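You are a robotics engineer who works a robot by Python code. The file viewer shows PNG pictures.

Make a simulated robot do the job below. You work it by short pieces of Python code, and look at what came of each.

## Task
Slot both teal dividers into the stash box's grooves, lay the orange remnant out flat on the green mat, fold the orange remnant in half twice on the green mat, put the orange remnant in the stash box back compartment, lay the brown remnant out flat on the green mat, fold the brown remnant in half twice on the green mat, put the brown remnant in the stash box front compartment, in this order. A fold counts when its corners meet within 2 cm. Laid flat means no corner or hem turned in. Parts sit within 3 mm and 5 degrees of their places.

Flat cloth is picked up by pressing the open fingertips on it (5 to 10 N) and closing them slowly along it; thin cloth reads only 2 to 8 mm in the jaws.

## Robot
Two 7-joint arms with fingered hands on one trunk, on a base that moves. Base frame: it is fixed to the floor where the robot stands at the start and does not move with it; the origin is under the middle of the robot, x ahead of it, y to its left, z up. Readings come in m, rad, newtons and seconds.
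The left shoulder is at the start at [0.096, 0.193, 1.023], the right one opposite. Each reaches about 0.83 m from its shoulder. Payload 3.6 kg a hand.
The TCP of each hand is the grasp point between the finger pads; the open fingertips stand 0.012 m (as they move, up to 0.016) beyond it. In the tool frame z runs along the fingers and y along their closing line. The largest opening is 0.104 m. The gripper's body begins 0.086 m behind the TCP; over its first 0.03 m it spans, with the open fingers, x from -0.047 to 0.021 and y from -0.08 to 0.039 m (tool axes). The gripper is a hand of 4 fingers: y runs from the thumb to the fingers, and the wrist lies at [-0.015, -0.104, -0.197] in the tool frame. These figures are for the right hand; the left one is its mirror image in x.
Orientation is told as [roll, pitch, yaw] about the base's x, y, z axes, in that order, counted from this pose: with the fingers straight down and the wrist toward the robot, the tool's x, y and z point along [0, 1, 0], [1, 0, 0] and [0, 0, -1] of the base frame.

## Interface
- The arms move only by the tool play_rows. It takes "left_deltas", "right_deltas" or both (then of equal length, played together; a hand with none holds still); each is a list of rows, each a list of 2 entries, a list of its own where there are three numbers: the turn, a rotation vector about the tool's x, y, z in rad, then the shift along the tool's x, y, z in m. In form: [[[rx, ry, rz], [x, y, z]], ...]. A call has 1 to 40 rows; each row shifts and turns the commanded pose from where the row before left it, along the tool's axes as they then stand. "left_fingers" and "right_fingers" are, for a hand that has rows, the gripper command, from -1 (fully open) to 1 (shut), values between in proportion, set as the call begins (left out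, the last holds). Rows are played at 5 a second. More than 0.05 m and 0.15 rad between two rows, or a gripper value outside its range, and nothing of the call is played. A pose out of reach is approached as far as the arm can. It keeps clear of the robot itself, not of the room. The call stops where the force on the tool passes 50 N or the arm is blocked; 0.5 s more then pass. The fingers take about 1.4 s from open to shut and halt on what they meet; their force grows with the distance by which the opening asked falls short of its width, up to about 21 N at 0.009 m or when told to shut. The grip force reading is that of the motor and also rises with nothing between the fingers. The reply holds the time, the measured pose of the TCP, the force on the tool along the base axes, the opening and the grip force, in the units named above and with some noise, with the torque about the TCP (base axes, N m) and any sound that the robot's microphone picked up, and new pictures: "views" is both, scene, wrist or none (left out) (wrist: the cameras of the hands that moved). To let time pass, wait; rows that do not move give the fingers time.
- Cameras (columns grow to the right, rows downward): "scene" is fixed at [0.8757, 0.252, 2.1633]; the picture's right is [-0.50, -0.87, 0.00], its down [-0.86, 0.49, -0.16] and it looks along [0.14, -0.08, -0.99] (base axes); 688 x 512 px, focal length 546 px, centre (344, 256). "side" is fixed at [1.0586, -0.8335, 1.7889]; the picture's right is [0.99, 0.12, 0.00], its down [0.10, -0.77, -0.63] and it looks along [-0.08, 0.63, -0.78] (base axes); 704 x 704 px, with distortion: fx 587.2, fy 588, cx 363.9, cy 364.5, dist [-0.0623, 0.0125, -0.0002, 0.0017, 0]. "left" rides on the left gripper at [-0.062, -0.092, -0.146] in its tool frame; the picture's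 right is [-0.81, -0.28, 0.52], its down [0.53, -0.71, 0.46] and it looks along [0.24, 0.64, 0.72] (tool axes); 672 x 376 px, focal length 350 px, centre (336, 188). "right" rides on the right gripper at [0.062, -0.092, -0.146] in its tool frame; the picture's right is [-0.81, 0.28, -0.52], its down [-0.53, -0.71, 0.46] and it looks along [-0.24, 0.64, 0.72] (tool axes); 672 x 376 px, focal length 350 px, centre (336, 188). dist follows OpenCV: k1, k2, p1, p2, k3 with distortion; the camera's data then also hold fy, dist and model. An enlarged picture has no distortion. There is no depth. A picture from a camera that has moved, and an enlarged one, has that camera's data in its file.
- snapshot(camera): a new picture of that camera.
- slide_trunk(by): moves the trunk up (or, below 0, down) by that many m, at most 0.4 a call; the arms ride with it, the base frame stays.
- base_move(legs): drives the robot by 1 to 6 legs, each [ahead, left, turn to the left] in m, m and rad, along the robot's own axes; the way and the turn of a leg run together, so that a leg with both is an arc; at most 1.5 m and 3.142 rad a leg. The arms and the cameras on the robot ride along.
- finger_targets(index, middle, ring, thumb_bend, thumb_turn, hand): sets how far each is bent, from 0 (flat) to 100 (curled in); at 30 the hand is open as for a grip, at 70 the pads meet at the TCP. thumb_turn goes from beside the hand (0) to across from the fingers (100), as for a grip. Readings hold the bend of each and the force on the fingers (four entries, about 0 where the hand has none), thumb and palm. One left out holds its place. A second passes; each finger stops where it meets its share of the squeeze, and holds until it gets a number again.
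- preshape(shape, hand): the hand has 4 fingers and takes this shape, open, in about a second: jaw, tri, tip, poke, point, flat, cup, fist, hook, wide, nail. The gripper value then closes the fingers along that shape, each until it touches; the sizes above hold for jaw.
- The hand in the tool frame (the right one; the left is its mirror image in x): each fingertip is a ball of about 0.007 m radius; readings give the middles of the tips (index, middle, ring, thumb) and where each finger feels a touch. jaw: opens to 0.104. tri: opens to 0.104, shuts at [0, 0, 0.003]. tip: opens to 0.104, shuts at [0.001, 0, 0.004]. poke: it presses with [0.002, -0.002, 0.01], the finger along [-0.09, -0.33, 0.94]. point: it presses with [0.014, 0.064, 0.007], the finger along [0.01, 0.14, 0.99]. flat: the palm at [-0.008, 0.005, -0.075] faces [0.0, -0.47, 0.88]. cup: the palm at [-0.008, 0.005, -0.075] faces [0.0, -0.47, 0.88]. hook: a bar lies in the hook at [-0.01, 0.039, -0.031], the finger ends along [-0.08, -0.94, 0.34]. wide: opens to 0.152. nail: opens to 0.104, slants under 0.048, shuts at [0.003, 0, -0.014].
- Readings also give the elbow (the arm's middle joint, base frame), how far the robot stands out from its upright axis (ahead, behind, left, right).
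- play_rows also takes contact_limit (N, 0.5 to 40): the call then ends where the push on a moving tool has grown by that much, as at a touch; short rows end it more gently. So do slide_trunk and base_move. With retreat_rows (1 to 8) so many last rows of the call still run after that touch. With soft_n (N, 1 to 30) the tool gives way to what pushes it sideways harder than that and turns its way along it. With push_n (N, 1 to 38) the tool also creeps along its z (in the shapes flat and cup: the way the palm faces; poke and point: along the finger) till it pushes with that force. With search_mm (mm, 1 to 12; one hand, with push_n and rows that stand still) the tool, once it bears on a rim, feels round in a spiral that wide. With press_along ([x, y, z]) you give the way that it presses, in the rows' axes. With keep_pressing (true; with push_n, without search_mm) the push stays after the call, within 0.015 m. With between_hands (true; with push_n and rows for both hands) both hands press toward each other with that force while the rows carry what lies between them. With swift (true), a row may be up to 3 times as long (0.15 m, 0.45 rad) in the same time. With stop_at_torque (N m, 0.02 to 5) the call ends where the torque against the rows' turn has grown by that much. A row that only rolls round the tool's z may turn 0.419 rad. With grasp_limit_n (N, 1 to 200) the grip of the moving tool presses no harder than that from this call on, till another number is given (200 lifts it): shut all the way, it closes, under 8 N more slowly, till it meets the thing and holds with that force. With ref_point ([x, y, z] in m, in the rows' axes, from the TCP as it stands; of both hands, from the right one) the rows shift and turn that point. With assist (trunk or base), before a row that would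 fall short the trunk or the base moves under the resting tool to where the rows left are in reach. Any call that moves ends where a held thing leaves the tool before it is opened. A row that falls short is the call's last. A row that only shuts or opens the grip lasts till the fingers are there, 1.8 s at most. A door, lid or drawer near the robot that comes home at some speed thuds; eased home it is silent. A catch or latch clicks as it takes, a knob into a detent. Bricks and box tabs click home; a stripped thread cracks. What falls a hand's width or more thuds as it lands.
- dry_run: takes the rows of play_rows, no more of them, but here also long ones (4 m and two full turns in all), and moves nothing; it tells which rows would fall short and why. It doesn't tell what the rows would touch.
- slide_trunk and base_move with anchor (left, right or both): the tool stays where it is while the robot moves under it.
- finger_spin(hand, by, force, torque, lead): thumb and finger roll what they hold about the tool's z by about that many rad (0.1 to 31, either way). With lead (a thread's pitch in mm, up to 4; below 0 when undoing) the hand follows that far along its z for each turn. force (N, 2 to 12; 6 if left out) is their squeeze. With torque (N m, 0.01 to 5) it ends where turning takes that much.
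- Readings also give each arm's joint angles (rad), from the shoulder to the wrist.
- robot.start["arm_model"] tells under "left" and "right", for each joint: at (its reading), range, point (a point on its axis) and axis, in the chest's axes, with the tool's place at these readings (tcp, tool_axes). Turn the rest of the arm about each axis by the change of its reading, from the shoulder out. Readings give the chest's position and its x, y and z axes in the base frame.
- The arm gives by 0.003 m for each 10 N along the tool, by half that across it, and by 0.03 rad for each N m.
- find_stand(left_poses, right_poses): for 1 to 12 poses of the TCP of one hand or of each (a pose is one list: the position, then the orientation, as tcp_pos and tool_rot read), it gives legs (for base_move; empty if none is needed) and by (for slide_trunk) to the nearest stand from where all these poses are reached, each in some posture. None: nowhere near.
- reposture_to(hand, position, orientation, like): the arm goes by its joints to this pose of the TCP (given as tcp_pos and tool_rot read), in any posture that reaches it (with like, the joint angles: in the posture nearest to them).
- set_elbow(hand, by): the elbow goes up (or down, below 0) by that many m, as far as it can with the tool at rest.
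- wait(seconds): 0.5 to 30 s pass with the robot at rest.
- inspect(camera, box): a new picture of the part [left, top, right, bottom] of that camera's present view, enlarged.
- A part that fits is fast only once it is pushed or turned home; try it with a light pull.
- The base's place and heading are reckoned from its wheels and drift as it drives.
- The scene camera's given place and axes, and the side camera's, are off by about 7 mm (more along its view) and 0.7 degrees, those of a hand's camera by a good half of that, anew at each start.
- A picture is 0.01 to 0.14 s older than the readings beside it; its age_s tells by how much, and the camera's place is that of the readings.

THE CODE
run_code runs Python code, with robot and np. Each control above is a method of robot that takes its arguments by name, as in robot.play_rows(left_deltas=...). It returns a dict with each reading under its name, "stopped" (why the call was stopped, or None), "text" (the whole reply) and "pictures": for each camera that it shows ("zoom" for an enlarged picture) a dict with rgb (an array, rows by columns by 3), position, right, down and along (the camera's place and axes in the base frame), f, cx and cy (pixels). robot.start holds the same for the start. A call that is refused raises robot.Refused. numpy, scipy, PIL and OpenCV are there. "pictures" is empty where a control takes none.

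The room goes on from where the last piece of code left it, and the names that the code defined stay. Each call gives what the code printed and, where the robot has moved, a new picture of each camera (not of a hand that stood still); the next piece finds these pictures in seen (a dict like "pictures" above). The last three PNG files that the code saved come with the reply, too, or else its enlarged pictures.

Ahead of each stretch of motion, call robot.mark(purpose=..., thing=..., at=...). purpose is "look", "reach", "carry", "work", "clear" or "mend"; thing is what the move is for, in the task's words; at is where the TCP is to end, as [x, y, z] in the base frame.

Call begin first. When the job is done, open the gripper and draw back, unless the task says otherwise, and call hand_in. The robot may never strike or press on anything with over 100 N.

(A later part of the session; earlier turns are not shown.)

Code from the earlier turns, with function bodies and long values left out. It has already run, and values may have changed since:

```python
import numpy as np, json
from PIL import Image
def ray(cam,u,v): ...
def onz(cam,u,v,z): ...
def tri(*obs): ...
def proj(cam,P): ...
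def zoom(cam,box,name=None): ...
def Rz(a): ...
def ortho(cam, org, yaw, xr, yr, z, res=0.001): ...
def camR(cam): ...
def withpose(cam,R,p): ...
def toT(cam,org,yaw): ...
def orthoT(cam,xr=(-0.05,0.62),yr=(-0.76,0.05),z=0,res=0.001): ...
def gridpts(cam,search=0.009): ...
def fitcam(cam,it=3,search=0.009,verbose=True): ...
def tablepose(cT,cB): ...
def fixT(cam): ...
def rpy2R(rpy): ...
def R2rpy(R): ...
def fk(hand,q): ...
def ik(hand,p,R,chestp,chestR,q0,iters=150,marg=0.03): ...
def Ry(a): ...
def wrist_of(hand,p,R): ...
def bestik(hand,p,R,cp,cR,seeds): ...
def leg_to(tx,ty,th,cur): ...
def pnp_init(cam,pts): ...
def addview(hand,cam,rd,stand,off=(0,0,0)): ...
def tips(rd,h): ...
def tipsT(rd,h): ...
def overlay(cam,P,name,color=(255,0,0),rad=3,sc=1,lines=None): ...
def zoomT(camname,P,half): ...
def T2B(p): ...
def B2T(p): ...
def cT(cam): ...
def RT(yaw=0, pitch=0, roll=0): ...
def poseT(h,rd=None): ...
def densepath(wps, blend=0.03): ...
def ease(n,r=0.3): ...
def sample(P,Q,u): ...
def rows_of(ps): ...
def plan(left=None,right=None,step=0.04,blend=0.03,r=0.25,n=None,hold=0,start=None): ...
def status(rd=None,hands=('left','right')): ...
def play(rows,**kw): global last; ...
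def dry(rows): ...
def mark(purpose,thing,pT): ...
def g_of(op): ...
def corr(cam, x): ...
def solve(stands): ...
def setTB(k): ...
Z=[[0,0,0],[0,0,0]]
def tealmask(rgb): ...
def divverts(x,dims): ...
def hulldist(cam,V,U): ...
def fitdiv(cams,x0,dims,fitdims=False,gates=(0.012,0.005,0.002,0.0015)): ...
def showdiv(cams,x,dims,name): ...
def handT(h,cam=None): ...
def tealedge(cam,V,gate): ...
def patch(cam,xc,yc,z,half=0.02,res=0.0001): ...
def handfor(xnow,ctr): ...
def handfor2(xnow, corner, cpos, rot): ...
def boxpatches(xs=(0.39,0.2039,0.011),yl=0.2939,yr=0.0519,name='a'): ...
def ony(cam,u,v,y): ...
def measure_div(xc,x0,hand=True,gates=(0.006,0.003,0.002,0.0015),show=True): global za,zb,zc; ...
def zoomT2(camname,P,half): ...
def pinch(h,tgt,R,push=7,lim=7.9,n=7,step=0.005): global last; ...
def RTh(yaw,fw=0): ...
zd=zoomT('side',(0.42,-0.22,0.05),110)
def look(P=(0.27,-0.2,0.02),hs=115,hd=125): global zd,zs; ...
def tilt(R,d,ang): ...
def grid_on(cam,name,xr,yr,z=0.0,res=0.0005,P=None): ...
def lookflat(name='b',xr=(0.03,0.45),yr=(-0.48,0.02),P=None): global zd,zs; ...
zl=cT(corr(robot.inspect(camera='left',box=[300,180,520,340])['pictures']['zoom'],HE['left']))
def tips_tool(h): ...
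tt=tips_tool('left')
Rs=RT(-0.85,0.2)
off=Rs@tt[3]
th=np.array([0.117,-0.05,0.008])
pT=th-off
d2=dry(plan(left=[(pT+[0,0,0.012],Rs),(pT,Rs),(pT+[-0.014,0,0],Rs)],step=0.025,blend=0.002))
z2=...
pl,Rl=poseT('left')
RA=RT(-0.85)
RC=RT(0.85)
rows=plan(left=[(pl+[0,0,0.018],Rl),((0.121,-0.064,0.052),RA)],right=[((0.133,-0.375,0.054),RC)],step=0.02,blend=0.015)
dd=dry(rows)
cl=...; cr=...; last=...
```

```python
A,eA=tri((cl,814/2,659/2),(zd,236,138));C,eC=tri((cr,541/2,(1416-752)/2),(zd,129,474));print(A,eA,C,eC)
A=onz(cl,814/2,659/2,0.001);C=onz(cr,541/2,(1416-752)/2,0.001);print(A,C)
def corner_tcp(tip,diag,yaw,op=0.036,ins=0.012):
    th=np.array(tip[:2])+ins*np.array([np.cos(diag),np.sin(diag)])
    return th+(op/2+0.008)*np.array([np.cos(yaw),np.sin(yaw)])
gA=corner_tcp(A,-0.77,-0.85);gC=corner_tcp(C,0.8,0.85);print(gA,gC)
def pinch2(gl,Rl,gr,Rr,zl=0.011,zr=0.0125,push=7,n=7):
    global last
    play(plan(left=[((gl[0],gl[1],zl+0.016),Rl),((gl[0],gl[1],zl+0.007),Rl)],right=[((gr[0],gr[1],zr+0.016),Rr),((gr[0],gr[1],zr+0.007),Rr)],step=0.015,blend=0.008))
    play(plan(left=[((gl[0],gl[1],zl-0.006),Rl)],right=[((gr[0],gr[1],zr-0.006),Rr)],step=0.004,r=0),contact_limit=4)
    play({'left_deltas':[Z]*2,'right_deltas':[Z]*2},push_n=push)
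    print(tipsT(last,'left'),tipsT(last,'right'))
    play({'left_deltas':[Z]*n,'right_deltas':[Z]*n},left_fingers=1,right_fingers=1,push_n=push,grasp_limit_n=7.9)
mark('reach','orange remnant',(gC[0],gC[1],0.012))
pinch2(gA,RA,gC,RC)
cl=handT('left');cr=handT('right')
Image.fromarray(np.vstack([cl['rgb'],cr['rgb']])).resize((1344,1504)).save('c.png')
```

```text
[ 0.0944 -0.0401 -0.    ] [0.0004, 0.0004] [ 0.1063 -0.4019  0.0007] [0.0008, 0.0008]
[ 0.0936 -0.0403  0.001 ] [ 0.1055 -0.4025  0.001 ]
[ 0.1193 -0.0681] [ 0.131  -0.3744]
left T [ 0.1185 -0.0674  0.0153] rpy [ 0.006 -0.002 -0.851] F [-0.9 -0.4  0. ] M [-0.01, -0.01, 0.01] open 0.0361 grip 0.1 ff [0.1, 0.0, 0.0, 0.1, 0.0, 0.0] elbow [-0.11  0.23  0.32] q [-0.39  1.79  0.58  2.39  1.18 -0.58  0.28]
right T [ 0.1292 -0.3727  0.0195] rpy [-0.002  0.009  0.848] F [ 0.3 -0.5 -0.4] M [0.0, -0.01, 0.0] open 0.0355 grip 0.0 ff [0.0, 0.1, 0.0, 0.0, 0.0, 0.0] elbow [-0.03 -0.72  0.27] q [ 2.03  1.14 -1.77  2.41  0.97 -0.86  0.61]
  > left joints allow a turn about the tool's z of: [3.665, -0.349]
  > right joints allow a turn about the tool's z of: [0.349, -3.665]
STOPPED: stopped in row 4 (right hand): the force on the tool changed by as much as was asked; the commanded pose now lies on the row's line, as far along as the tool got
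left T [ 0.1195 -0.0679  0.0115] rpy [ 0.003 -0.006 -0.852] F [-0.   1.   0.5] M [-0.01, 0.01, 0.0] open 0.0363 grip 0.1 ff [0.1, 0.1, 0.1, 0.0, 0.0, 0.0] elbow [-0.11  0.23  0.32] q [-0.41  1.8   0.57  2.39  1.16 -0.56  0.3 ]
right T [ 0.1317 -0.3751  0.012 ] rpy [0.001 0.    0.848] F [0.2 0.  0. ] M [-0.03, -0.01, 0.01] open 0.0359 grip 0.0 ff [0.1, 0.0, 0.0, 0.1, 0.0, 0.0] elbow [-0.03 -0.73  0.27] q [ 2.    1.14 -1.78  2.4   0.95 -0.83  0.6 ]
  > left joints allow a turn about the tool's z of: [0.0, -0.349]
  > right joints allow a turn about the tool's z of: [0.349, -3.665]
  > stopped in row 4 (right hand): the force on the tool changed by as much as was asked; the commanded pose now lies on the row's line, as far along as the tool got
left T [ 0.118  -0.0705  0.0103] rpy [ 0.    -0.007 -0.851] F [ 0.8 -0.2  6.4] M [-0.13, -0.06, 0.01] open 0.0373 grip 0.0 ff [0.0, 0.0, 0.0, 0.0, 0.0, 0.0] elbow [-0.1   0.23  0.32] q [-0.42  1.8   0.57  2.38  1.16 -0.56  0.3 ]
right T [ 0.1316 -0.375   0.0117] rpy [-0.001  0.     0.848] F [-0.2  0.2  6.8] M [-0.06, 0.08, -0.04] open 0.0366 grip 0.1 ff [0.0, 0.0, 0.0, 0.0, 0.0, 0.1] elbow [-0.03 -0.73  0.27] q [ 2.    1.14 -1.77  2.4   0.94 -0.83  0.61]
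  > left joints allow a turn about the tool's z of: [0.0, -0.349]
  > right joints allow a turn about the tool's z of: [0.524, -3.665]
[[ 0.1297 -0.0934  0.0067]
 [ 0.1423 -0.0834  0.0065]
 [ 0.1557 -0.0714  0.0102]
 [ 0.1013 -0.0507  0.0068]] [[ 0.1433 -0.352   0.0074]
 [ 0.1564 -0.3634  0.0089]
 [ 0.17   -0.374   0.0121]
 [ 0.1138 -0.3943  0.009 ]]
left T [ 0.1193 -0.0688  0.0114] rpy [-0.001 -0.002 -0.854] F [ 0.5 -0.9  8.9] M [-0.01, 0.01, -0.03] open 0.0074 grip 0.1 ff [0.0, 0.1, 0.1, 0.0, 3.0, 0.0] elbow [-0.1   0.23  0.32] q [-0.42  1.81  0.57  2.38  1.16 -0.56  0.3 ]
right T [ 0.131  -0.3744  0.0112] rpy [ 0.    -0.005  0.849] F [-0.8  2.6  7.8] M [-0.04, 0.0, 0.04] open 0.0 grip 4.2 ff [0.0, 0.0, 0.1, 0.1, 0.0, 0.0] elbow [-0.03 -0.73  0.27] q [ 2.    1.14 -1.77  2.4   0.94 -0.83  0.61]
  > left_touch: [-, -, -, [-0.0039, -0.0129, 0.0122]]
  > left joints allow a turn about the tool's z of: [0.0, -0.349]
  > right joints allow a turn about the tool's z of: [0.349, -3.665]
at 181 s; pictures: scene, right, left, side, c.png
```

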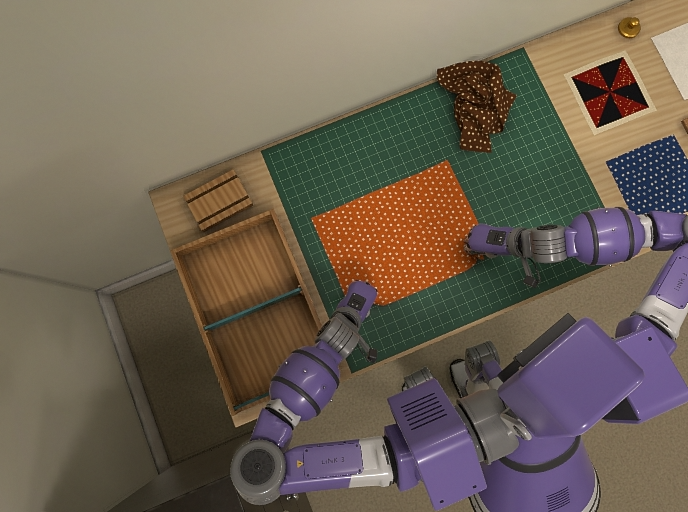

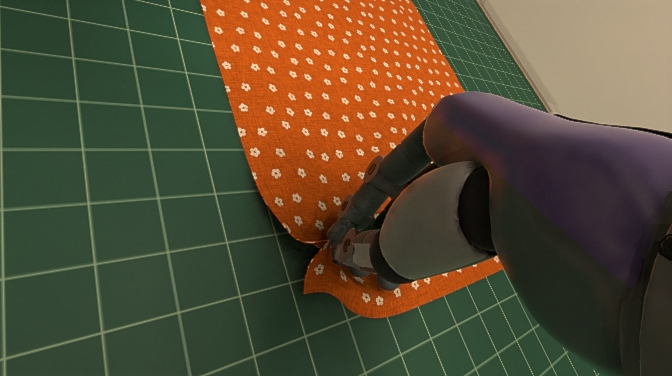

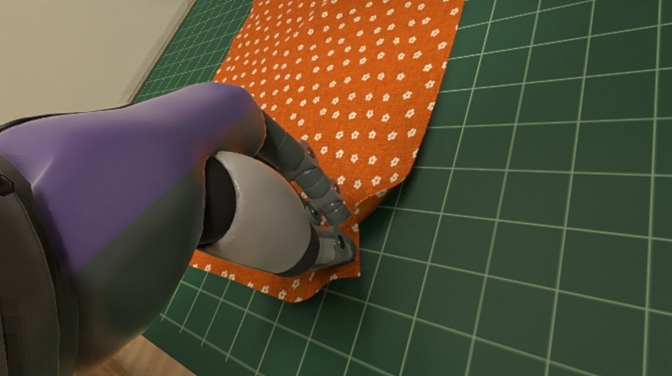

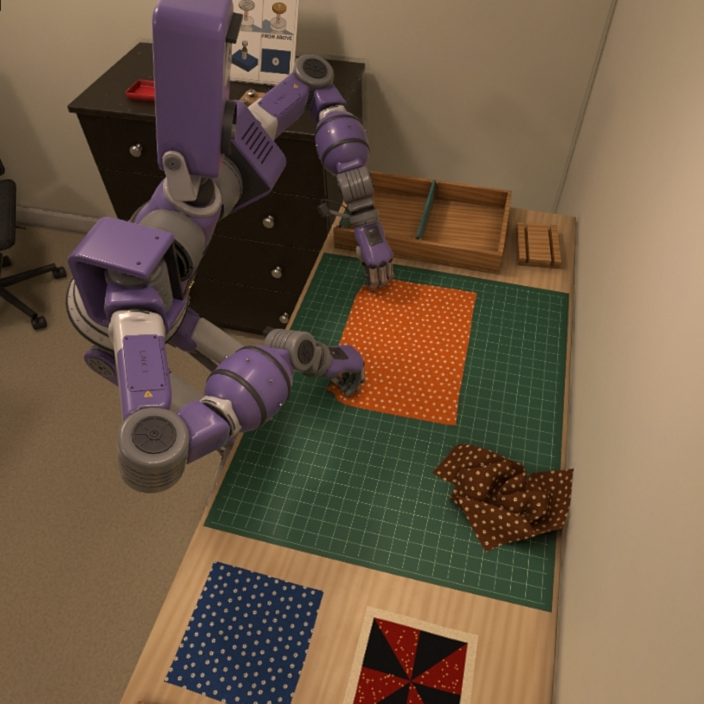

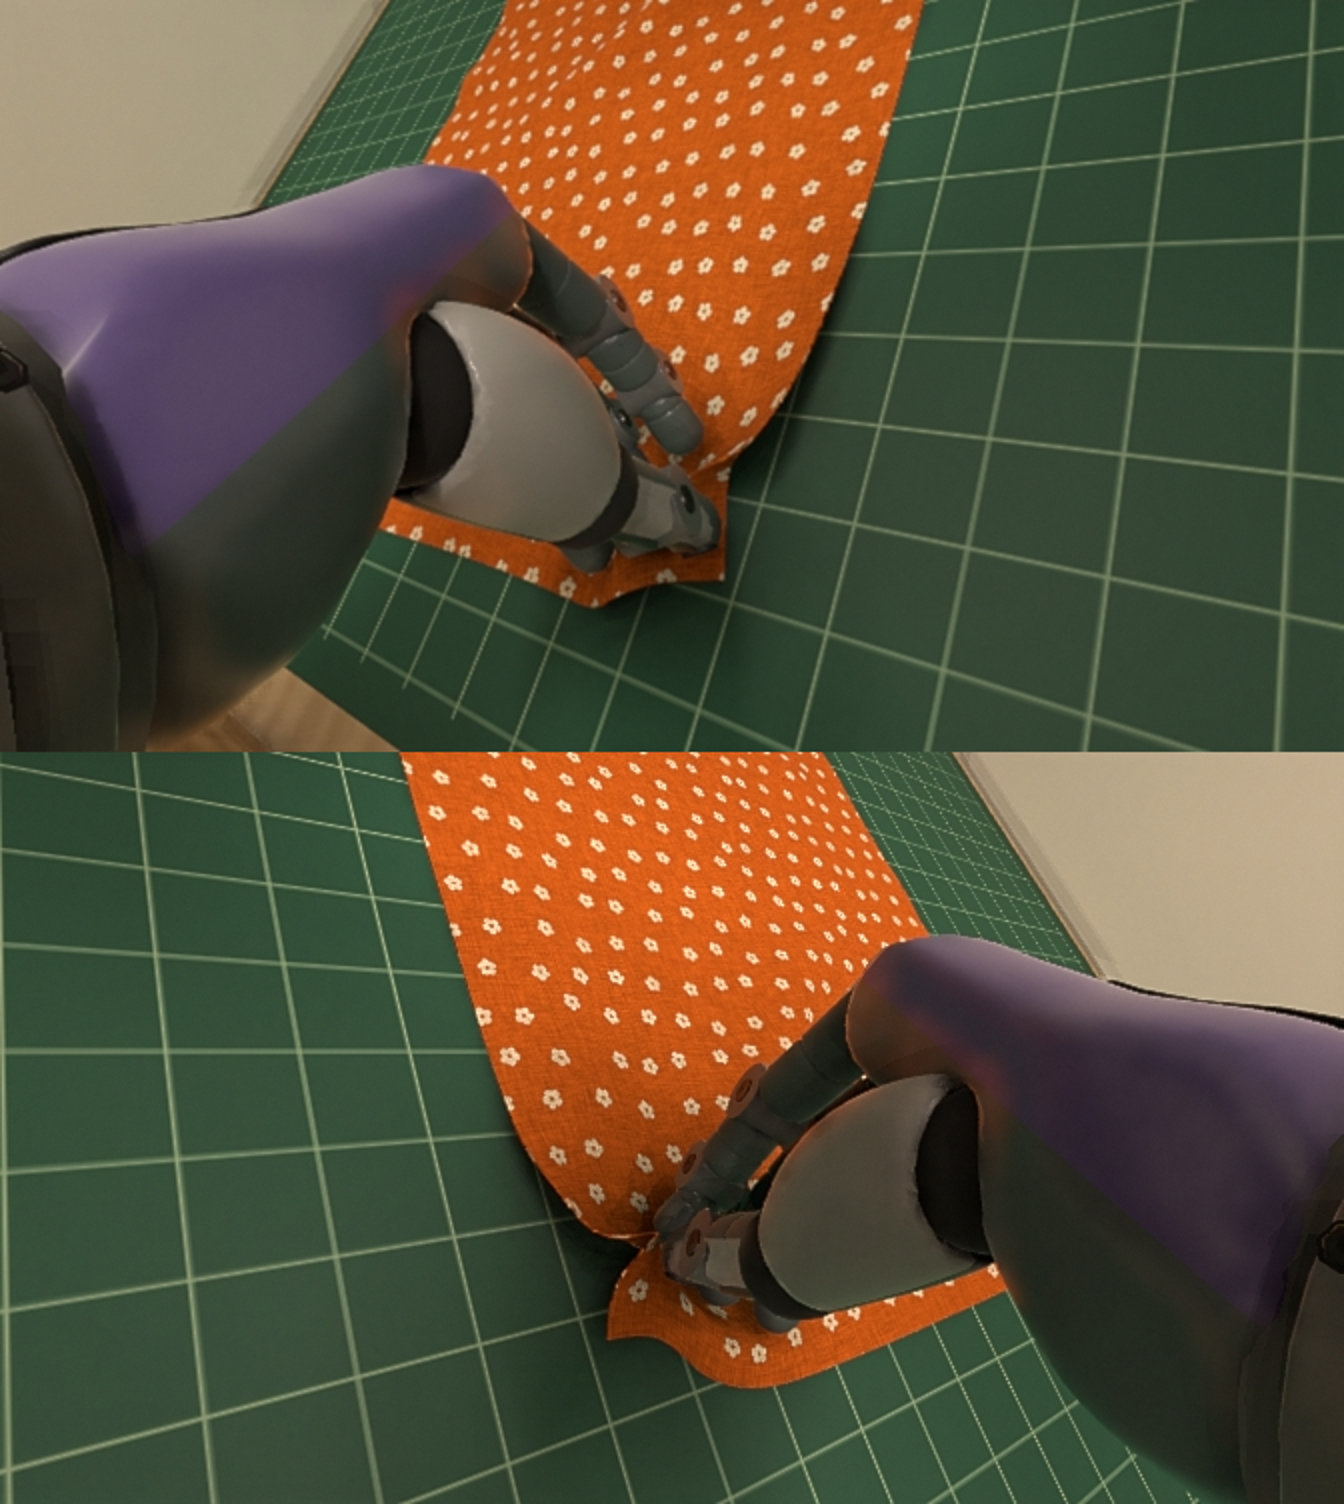

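```python
play({'left_deltas':[Z]*3,'right_deltas':[Z]*3},left_fingers=1,right_fingers=1,push_n=5,grasp_limit_n=12)
if last['left_opening']<0.003:
    pl,_=poseT('left');pr,_=poseT('right')
    mark('work','orange remnant',(0.21,-0.378,0.095))
    rows=plan(left=[((0.127,-0.066,0.035),RA),((0.165,-0.064,0.078),RA),((0.205,-0.063,0.098),RT(-0.9))],
              right=[((0.138,-0.377,0.035),RC),((0.172,-0.379,0.078),RC),((0.21,-0.380,0.098),RT(0.9))],step=0.022,blend=0.02)
    dd=dry(rows)
    if 'every row' in dd['text']:
        play(rows,grasp_limit_n=12)
        lookflat('b',(0.03,0.45),(-0.5,0.0))
        cl=handT('left');cr=handT('right')
        Image.fromarray(np.vstack([cl['rgb'],cr['rgb']])).resize((1344,1504)).save('c.png')
```

```text
left T [ 0.1195 -0.0685  0.011 ] rpy [ 0.    -0.002 -0.851] F [-0.7 -0.3  4.2] M [-0.02, -0.04, 0.01] open 0.001 grip 11.9 ff [0.1, 0.1, 0.0, 0.0, 0.0, 0.1] elbow [-0.1   0.23  0.32] q [-0.41  1.8   0.57  2.39  1.17 -0.56  0.3 ]
right T [ 0.1322 -0.3742  0.0102] rpy [ 0.002 -0.005  0.849] F [1.  2.2 5.1] M [0.04, -0.03, 0.01] open 0.0 grip 12.0 ff [0.0, 0.0, 0.0, 0.1, 0.1, 0.1] elbow [-0.03 -0.73  0.27] q [ 2.    1.14 -1.77  2.4   0.94 -0.83  0.61]
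  > left joints allow a turn about the tool's z of: [0.0, -0.349]
  > right joints allow a turn about the tool's z of: [0.524, -3.665]
7 rows: every row is in reach
left fingertips at the last pose, as now bent (base frame): [[1.031, 0.146, 0.913], [1.042, 0.16, 0.913], [1.055, 0.17, 0.917], [1.027, 0.161, 0.915]]
right fingertips at the last pose, as now bent (base frame): [[0.994, -0.143, 0.914], [1.0, -0.161, 0.914], [1.012, -0.172, 0.917], [0.995, -0.15, 0.916]]
left T [ 0.2046 -0.0626  0.0955] rpy [ 0.    -0.003 -0.9  ] F [ 0.3 -0.4 -0.9] M [0.02, 0.02, 0.03] open 0.0 grip 11.9 ff [0.1, 0.0, 0.0, 0.0, 0.1, 0.0] elbow [-0.06  0.21  0.37] q [-0.3   2.    0.73  2.09  1.83 -0.64 -0.16]
right T [ 0.2097 -0.3787  0.0959] rpy [0.002 0.002 0.899] F [0.1 0.6 1. ] M [-0.01, 0.02, -0.02] open 0.0 grip 12.2 ff [0.0, 0.0, 0.0, 0.0, 0.1, 0.1] elbow [-0.   -0.71  0.3 ] q [ 2.22  1.05 -1.66  2.13  1.46 -0.9   0.22]
  > left joints allow a turn about the tool's z of: [2.618, -2.618]
  > right joints allow a turn about the tool's z of: [2.618, -3.142]
at 183 s; pictures: scene, right, left, side, b.png, a.png, c.png
```

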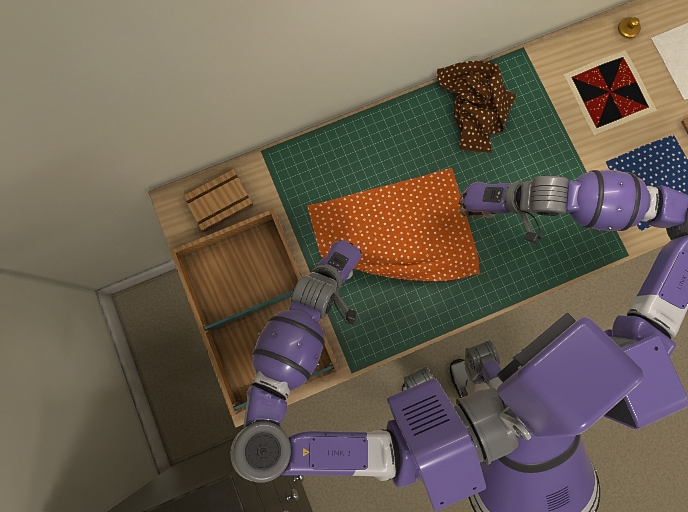

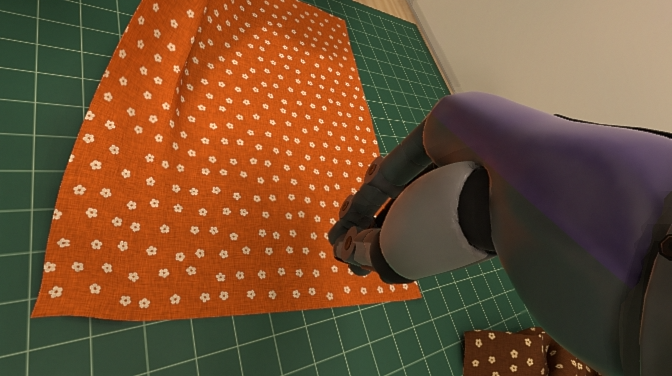

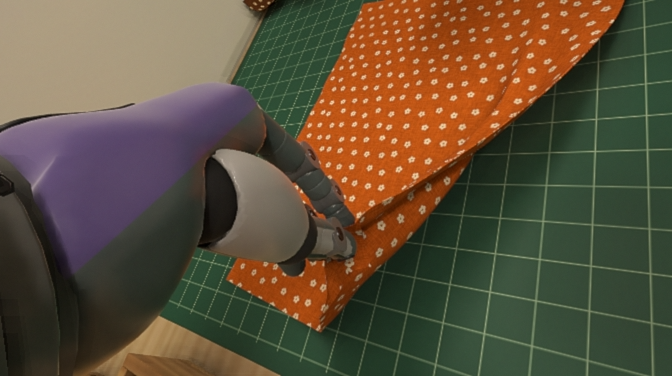

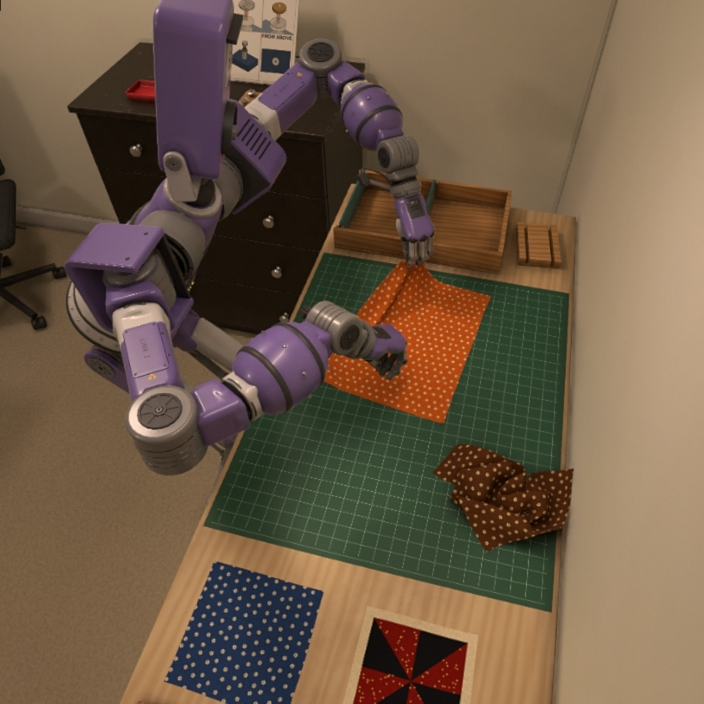

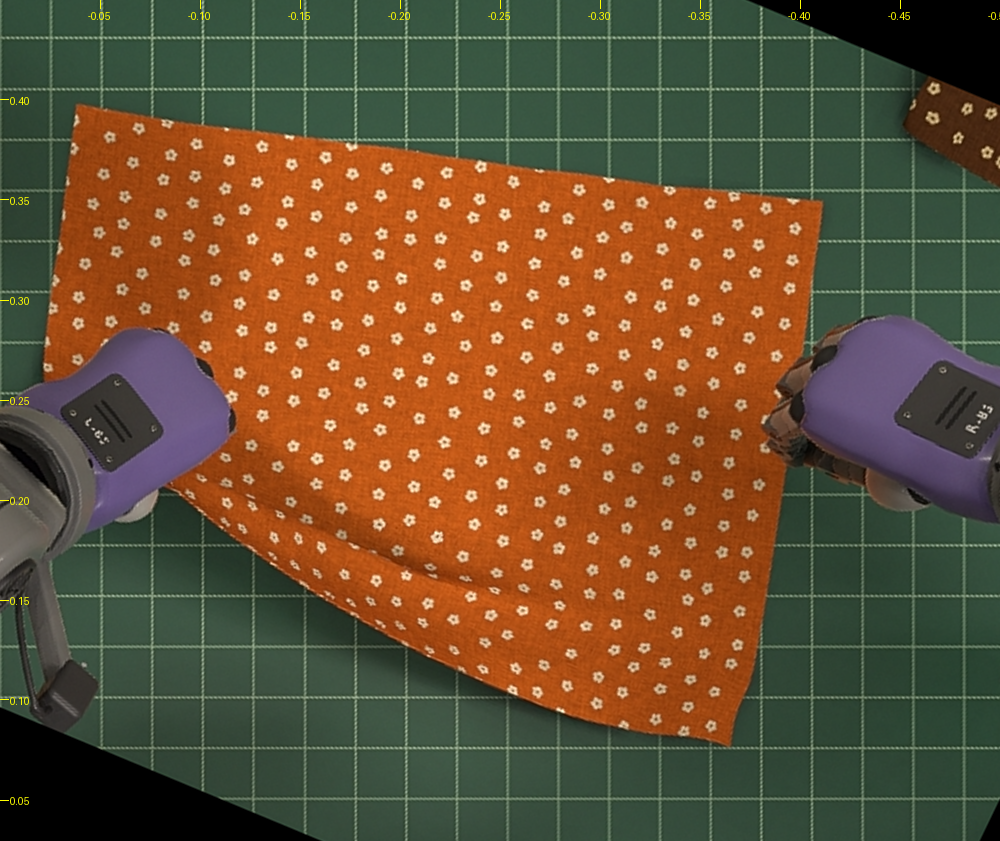

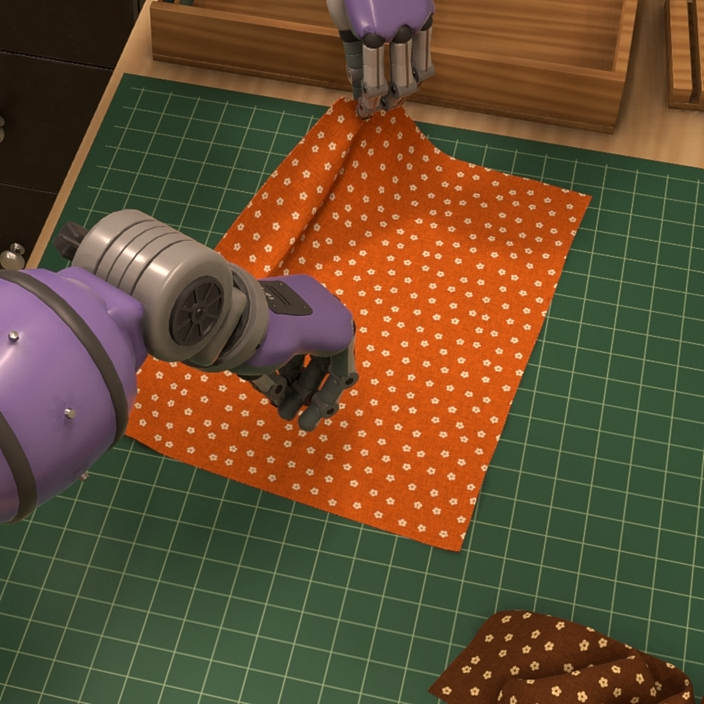

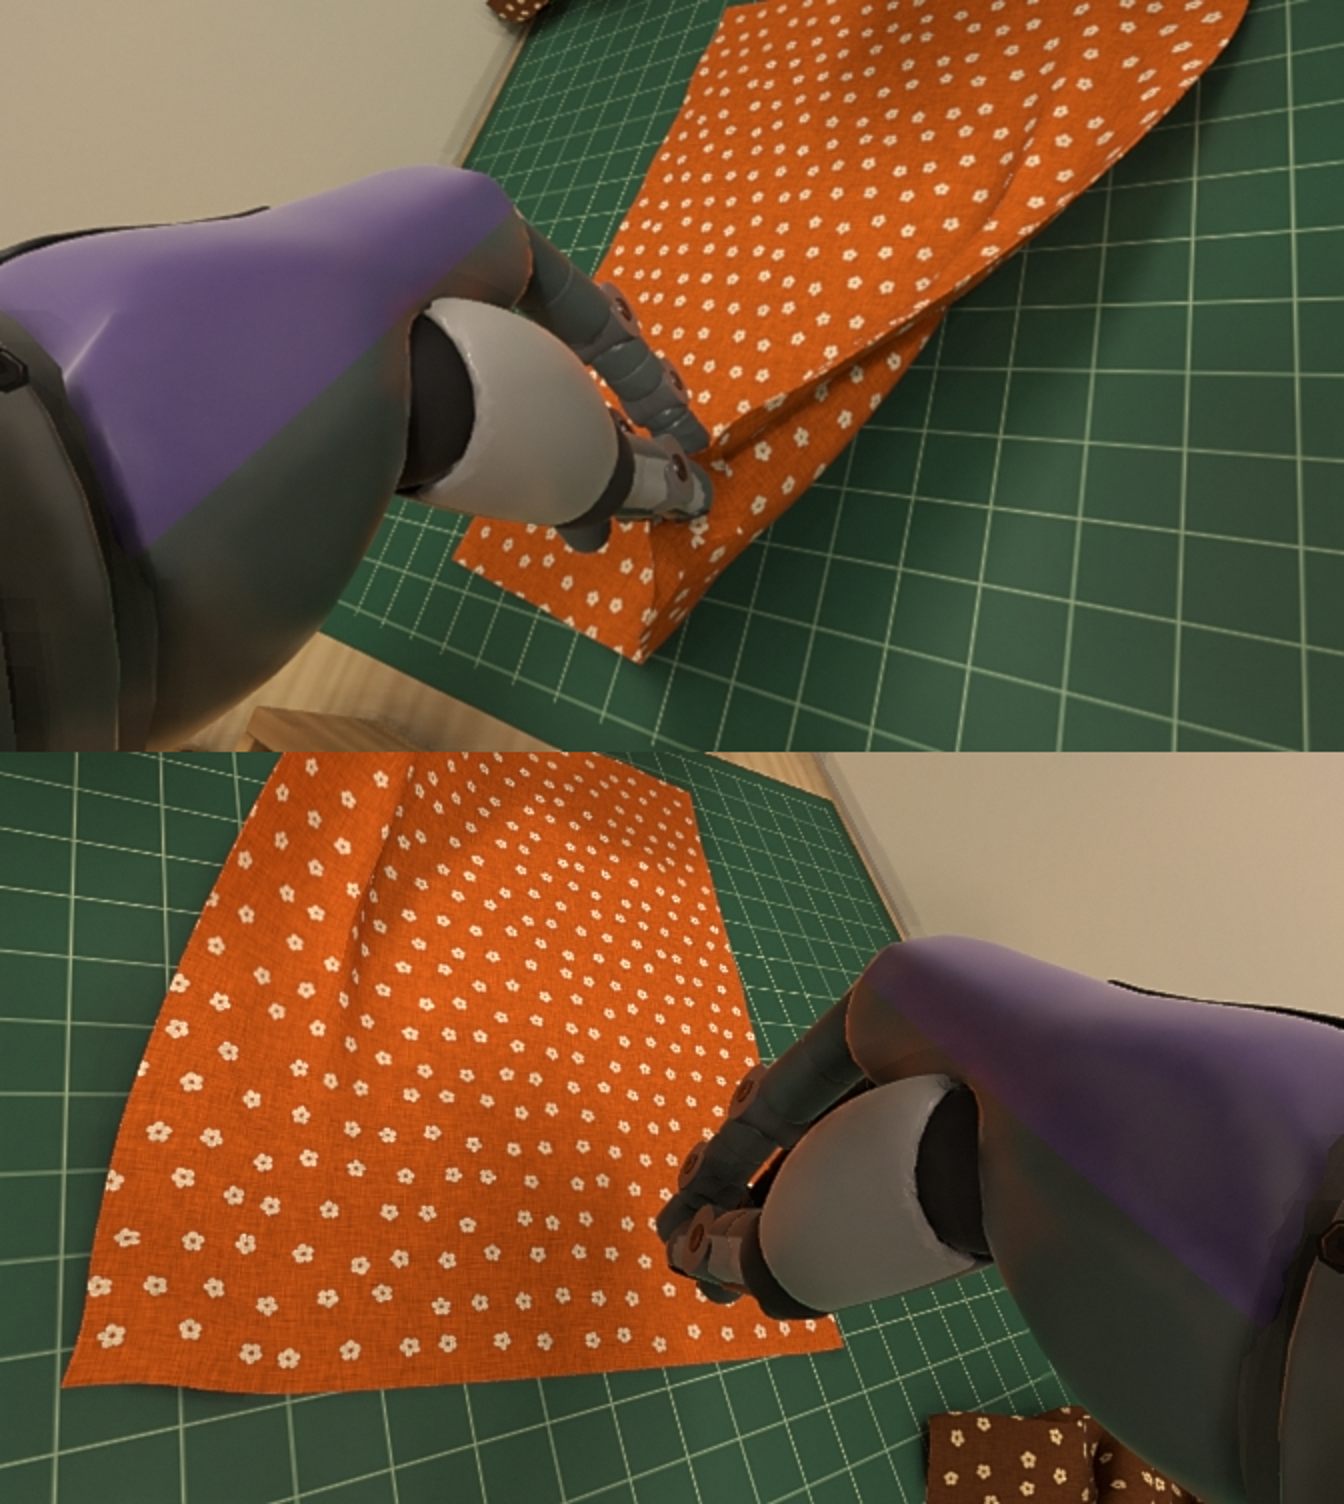

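```python
def gap(h):
    t=tips_tool(h);return round(float((t[0,1]+t[1,1])/2-t[3,1]),4)
print('gaps',gap('left'),gap('right'))
C=onz(cr,63/2,(1387-752)/2,0.001);print(C)
eh=np.array([np.cos(1.42),np.sin(1.42)]);es=np.array([np.cos(-0.17),np.sin(-0.17)])
yaw=1.1;op=0.04
th=C[:2]+0.014*es+0.010*eh;gC=th+(op/2+0.008)*np.array([np.cos(yaw),np.sin(yaw)]);print(th,gC)
RC=RT(yaw,-0.015)
rows=plan(right=[((gC[0]+0.02,gC[1]-0.008,0.06),RC),((gC[0],gC[1],0.035),RC),((gC[0],gC[1],0.021),RC)],step=0.035,blend=0.015)
dd=dry(rows)
if 'every row' in dd['text']:
    mark('mend','orange remnant',(gC[0],gC[1],0.012))
    play(rows,right_fingers=g_of(op))
    play(plan(right=[((gC[0],gC[1],0.005),RC)],step=0.004,r=0),contact_limit=4)
    play({'right_deltas':[Z]*3},push_n=8)
    print(tipsT(last,'right'))
    z1=zoomT('side',(0.11,-0.34,0.01),45);Image.fromarray(z1['rgb']).save('a.png')
    cr=handT('right');Image.fromarray(cr['rgb']).resize((1344,752)).save('c.png')
```

```text
gaps 0.0103 0.0016
[ 0.0752 -0.3657  0.001 ]
[ 0.0905 -0.3581] [ 0.1032 -0.3332]
6 rows: every row is in reach
right fingertips at the last pose, as now bent (base frame): [[0.892, -0.084, 0.838], [0.901, -0.1, 0.839], [0.918, -0.107, 0.842], [0.894, -0.091, 0.841]]
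right T [ 0.1034 -0.3349  0.0199] rpy [0.001 0.013 1.098] F [-0.7 -0.5  0. ] M [0.03, 0.03, -0.02] open 0.04 grip 0.0 ff [0.1, 0.0, 0.0, 0.0, 0.0, 0.0] elbow [-0.   -0.71  0.27] q [ 2.03  1.04 -1.78  2.42  1.06 -0.82  0.43]
  > right joints allow a turn about the tool's z of: [0.349, -3.665]
STOPPED: stopped in row 4 (right hand): the force on the tool changed by as much as was asked; the commanded pose now lies on the row's line, as far along as the tool got
right T [ 0.1027 -0.3323  0.012 ] rpy [-0.001  0.011  1.098] F [ 0.5 -0.2  1. ] M [0.07, -0.04, -0.01] open 0.0401 grip 0.0 ff [0.0, 0.0, 0.0, 0.0, 0.1, 0.0] elbow [-0.   -0.71  0.27] q [ 2.    1.03 -1.79  2.41  1.02 -0.81  0.44]
  > right joints allow a turn about the tool's z of: [0.349, -3.665]
  > stopped in row 4 (right hand): the force on the tool changed by as much as was asked; the commanded pose now lies on the row's line, as far along as the tool got
right T [ 0.104  -0.3347  0.0108] rpy [-0.008  0.009  1.099] F [ 1.   0.1 10.7] M [0.24, -0.15, -0.02] open 0.0395 grip 0.2 ff [0.6, 0.0, 0.0, 0.0, 0.0, 0.1] elbow [-0.01 -0.71  0.27] q [ 2.    1.03 -1.79  2.4   1.02 -0.81  0.44]
  > right_touch: [[0.0093, 0.0283, 0.0119], -, -, -]
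  > right joints allow a turn about the tool's z of: [0.349, -3.665]
[[ 0.1103 -0.3088  0.0067]
 [ 0.1262 -0.3161  0.0066]
 [ 0.142  -0.3225  0.011 ]
 [ 0.0907 -0.3599  0.0081]]
at 187 s; pictures: scene, right, side, a.png, c.png
```

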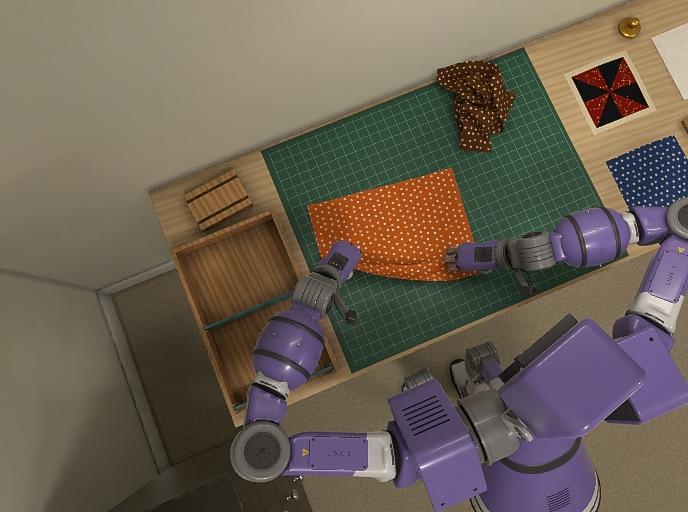

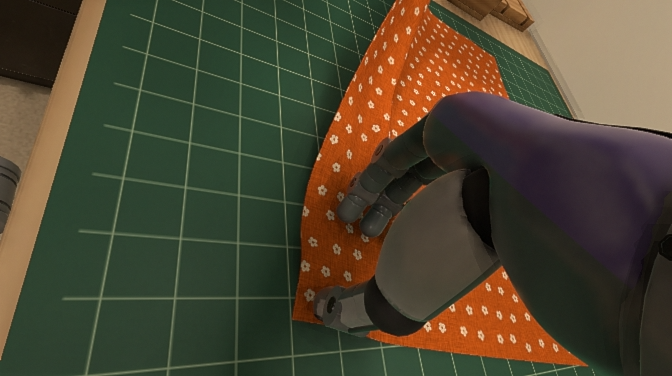

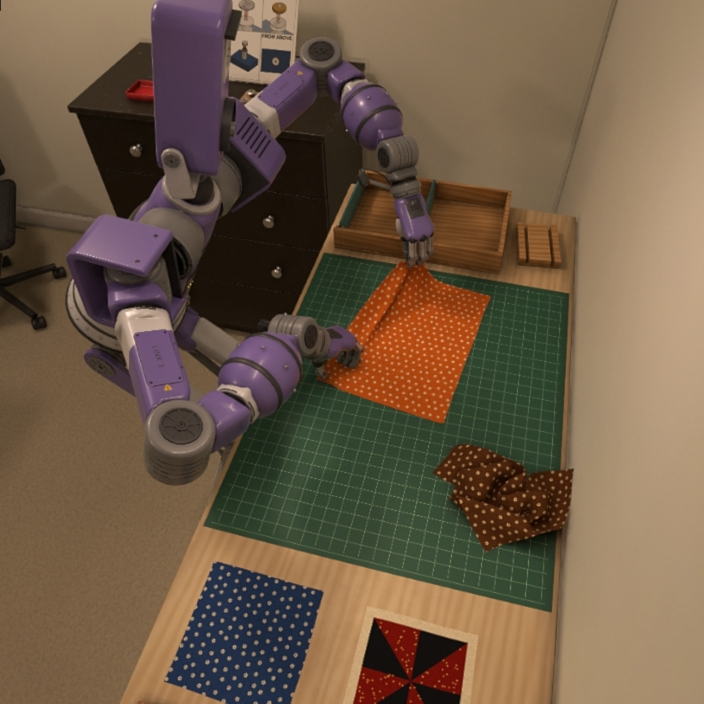

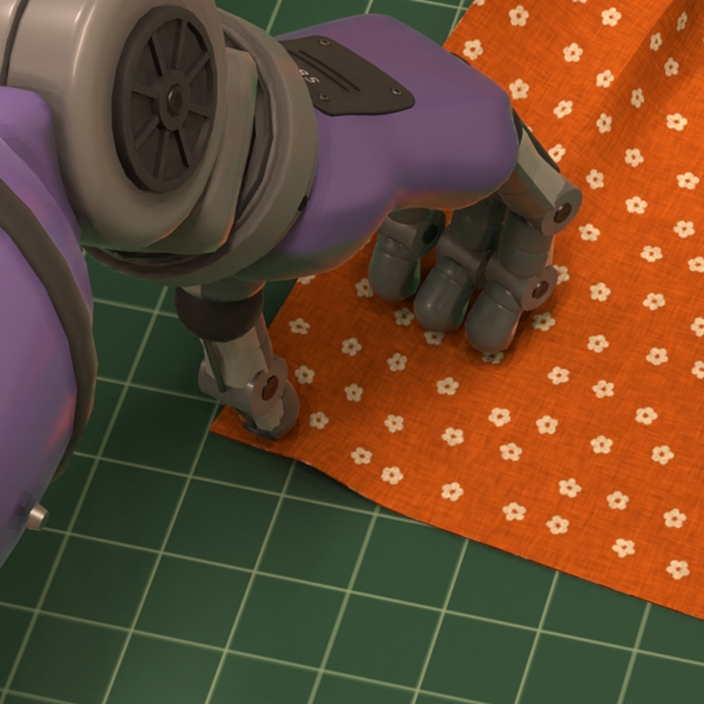

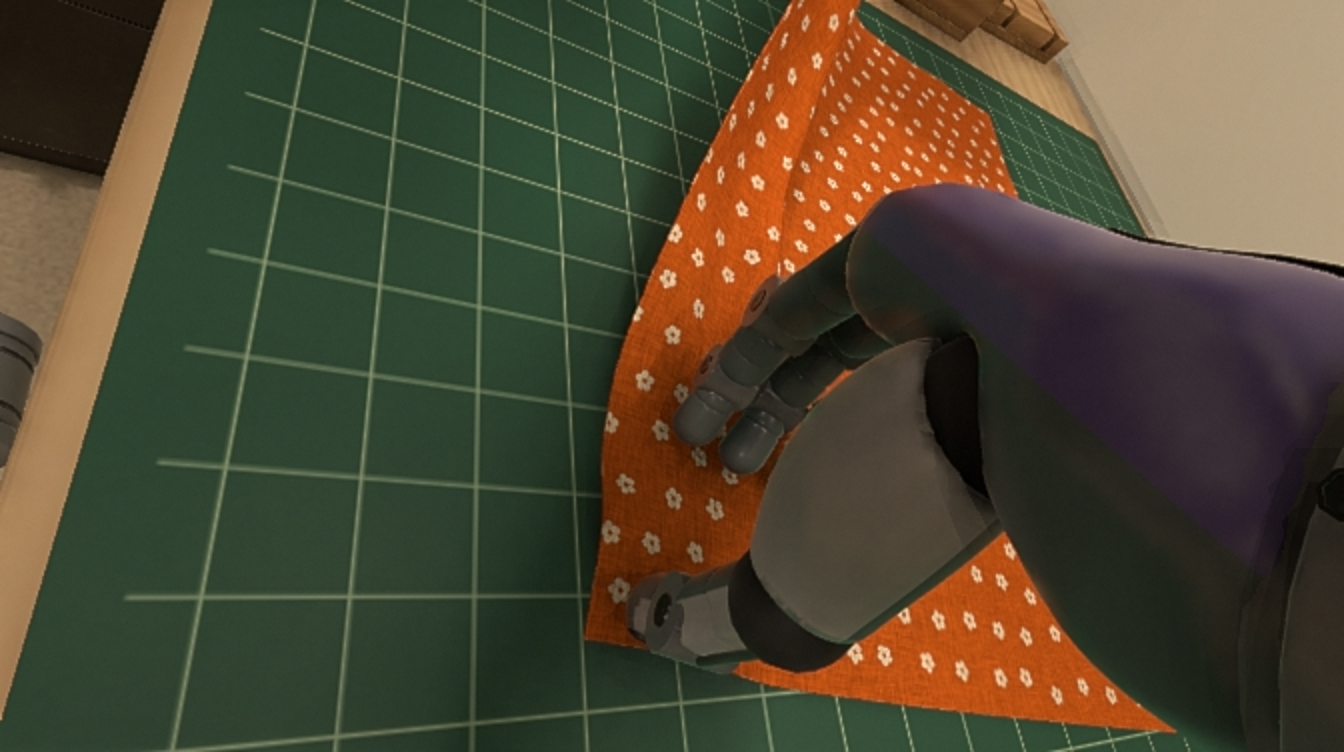

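```python
def share(h):
    # where the load sits along the closing line (m; + toward the fingers)
    F=np.array(last[h+'_force']);M=np.array(last[h+'_torque'])
    c,s=np.cos(0.1246),np.sin(0.1246)
    r=np.array([-M[1],M[0]])/F[2];r=np.array([c*r[0]-s*r[1],s*r[0]+c*r[1]])
    y=poseT(h)[1][:2,1];return round(float(r@y/np.linalg.norm(y)),4),round(float(F[2]),1)
print([k for k in last if k.startswith('right')])
play({'right_deltas':[[[-0.012,0,0],[0,0,0]],Z,Z]},push_n=8)
print(share('right'),tipsT(last,'right'))
```

```text
['right_tcp_pos', 'right_tool_rot', 'right_force', 'right_mean force', 'right_moment', 'right_opening', 'right_gripper_force', 'right_shape', 'right_bend', 'right_finger forces', 'right_fingertips', 'right_touch', 'right_joint angles', 'right_elbow', "right joints allow a turn about the tool's z of"]
right T [ 0.1039 -0.335   0.0105] rpy [-0.009  0.001  1.098] F [-0.5 -0.5  9.1] M [0.02, -0.07, 0.01] open 0.0405 grip 0.1 ff [0.0, 0.0, 0.0, 0.0, 0.1, 0.0] elbow [-0.   -0.71  0.26] q [ 1.99  1.03 -1.79  2.41  1.01 -0.8   0.44]
  > right joints allow a turn about the tool's z of: [0.349, -3.665]
Traceback (most recent call last):
  File "code106", line 9, in <module>
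    print(share('right'),tipsT(last,'right'))
          ~~~~~^^^^^^^^^
  File "code106", line 3, in share
    F=np.array(last[h+'_force']);M=np.array(last[h+'_torque'])
                                            ~~~~^^^^^^^^^^^^^
KeyError: 'right_torque'
at 188 s; pictures: scene, side
```

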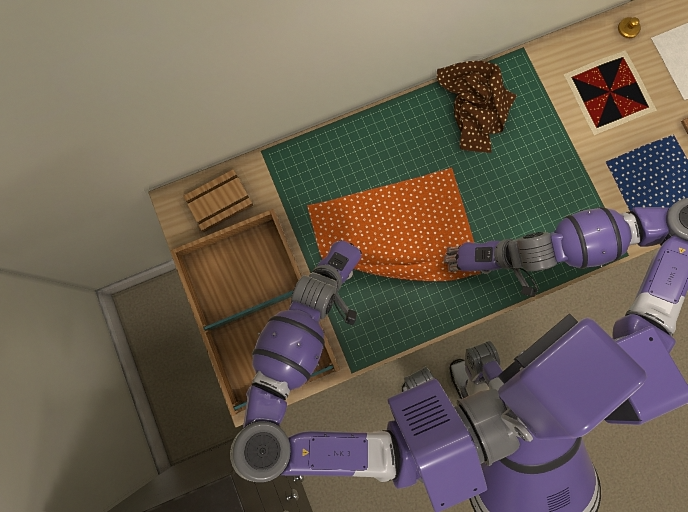

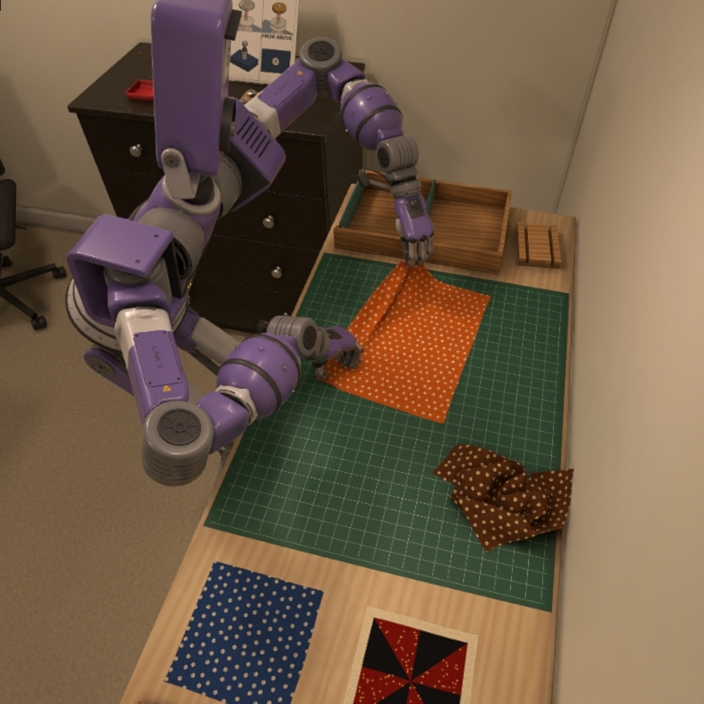

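```python
def share(h):
    F=np.array(last[h+'_force']);M=np.array(last[h+'_moment'])
    c,s=np.cos(0.1246),np.sin(0.1246)
    r=np.array([-M[1],M[0]])/F[2];r=np.array([c*r[0]-s*r[1],s*r[0]+c*r[1]])
    y=poseT(h)[1][:2,1];return round(float(r@y/np.linalg.norm(y)),4),round(float(F[2]),1)
print(share('right'))
mark('mend','orange remnant',(0.113,-0.317,0.011))
play({'right_deltas':[[[0,0,0],[0,0.0028,0]]]*7+[Z]*3},right_fingers=1,push_n=7,grasp_limit_n=7.9)
print('gap',gap('right'),tips_tool('right'))
z1=zoomT('side',(0.11,-0.33,0.01),45);Image.fromarray(z1['rgb']).save('a.png')
cr=handT('right');Image.fromarray(cr['rgb']).resize((1344,752)).save('c.png')
```

```text
(0.0061, 9.1)
right T [ 0.1121 -0.3172  0.0122] rpy [-0.008  0.005  1.098] F [-1.1 -0.2  4.8] M [-0.02, 0.02, -0.01] open 0.0001 grip 7.9 ff [0.0, 0.0, 0.1, 0.0, 0.0, 0.1] elbow [ 0.02 -0.69  0.26] q [ 1.99  0.96 -1.77  2.37  1.01 -0.83  0.48]
  > right joints allow a turn about the tool's z of: [0.698, -3.665]
gap 0.0125 [[ 0.0058  0.0028  0.0035]
 [-0.0108  0.0011  0.0039]
 [-0.0281  0.0002 -0.0003]
 [-0.0013 -0.0105  0.0045]]
at 191 s; pictures: scene, right, side, a.png, c.png
```

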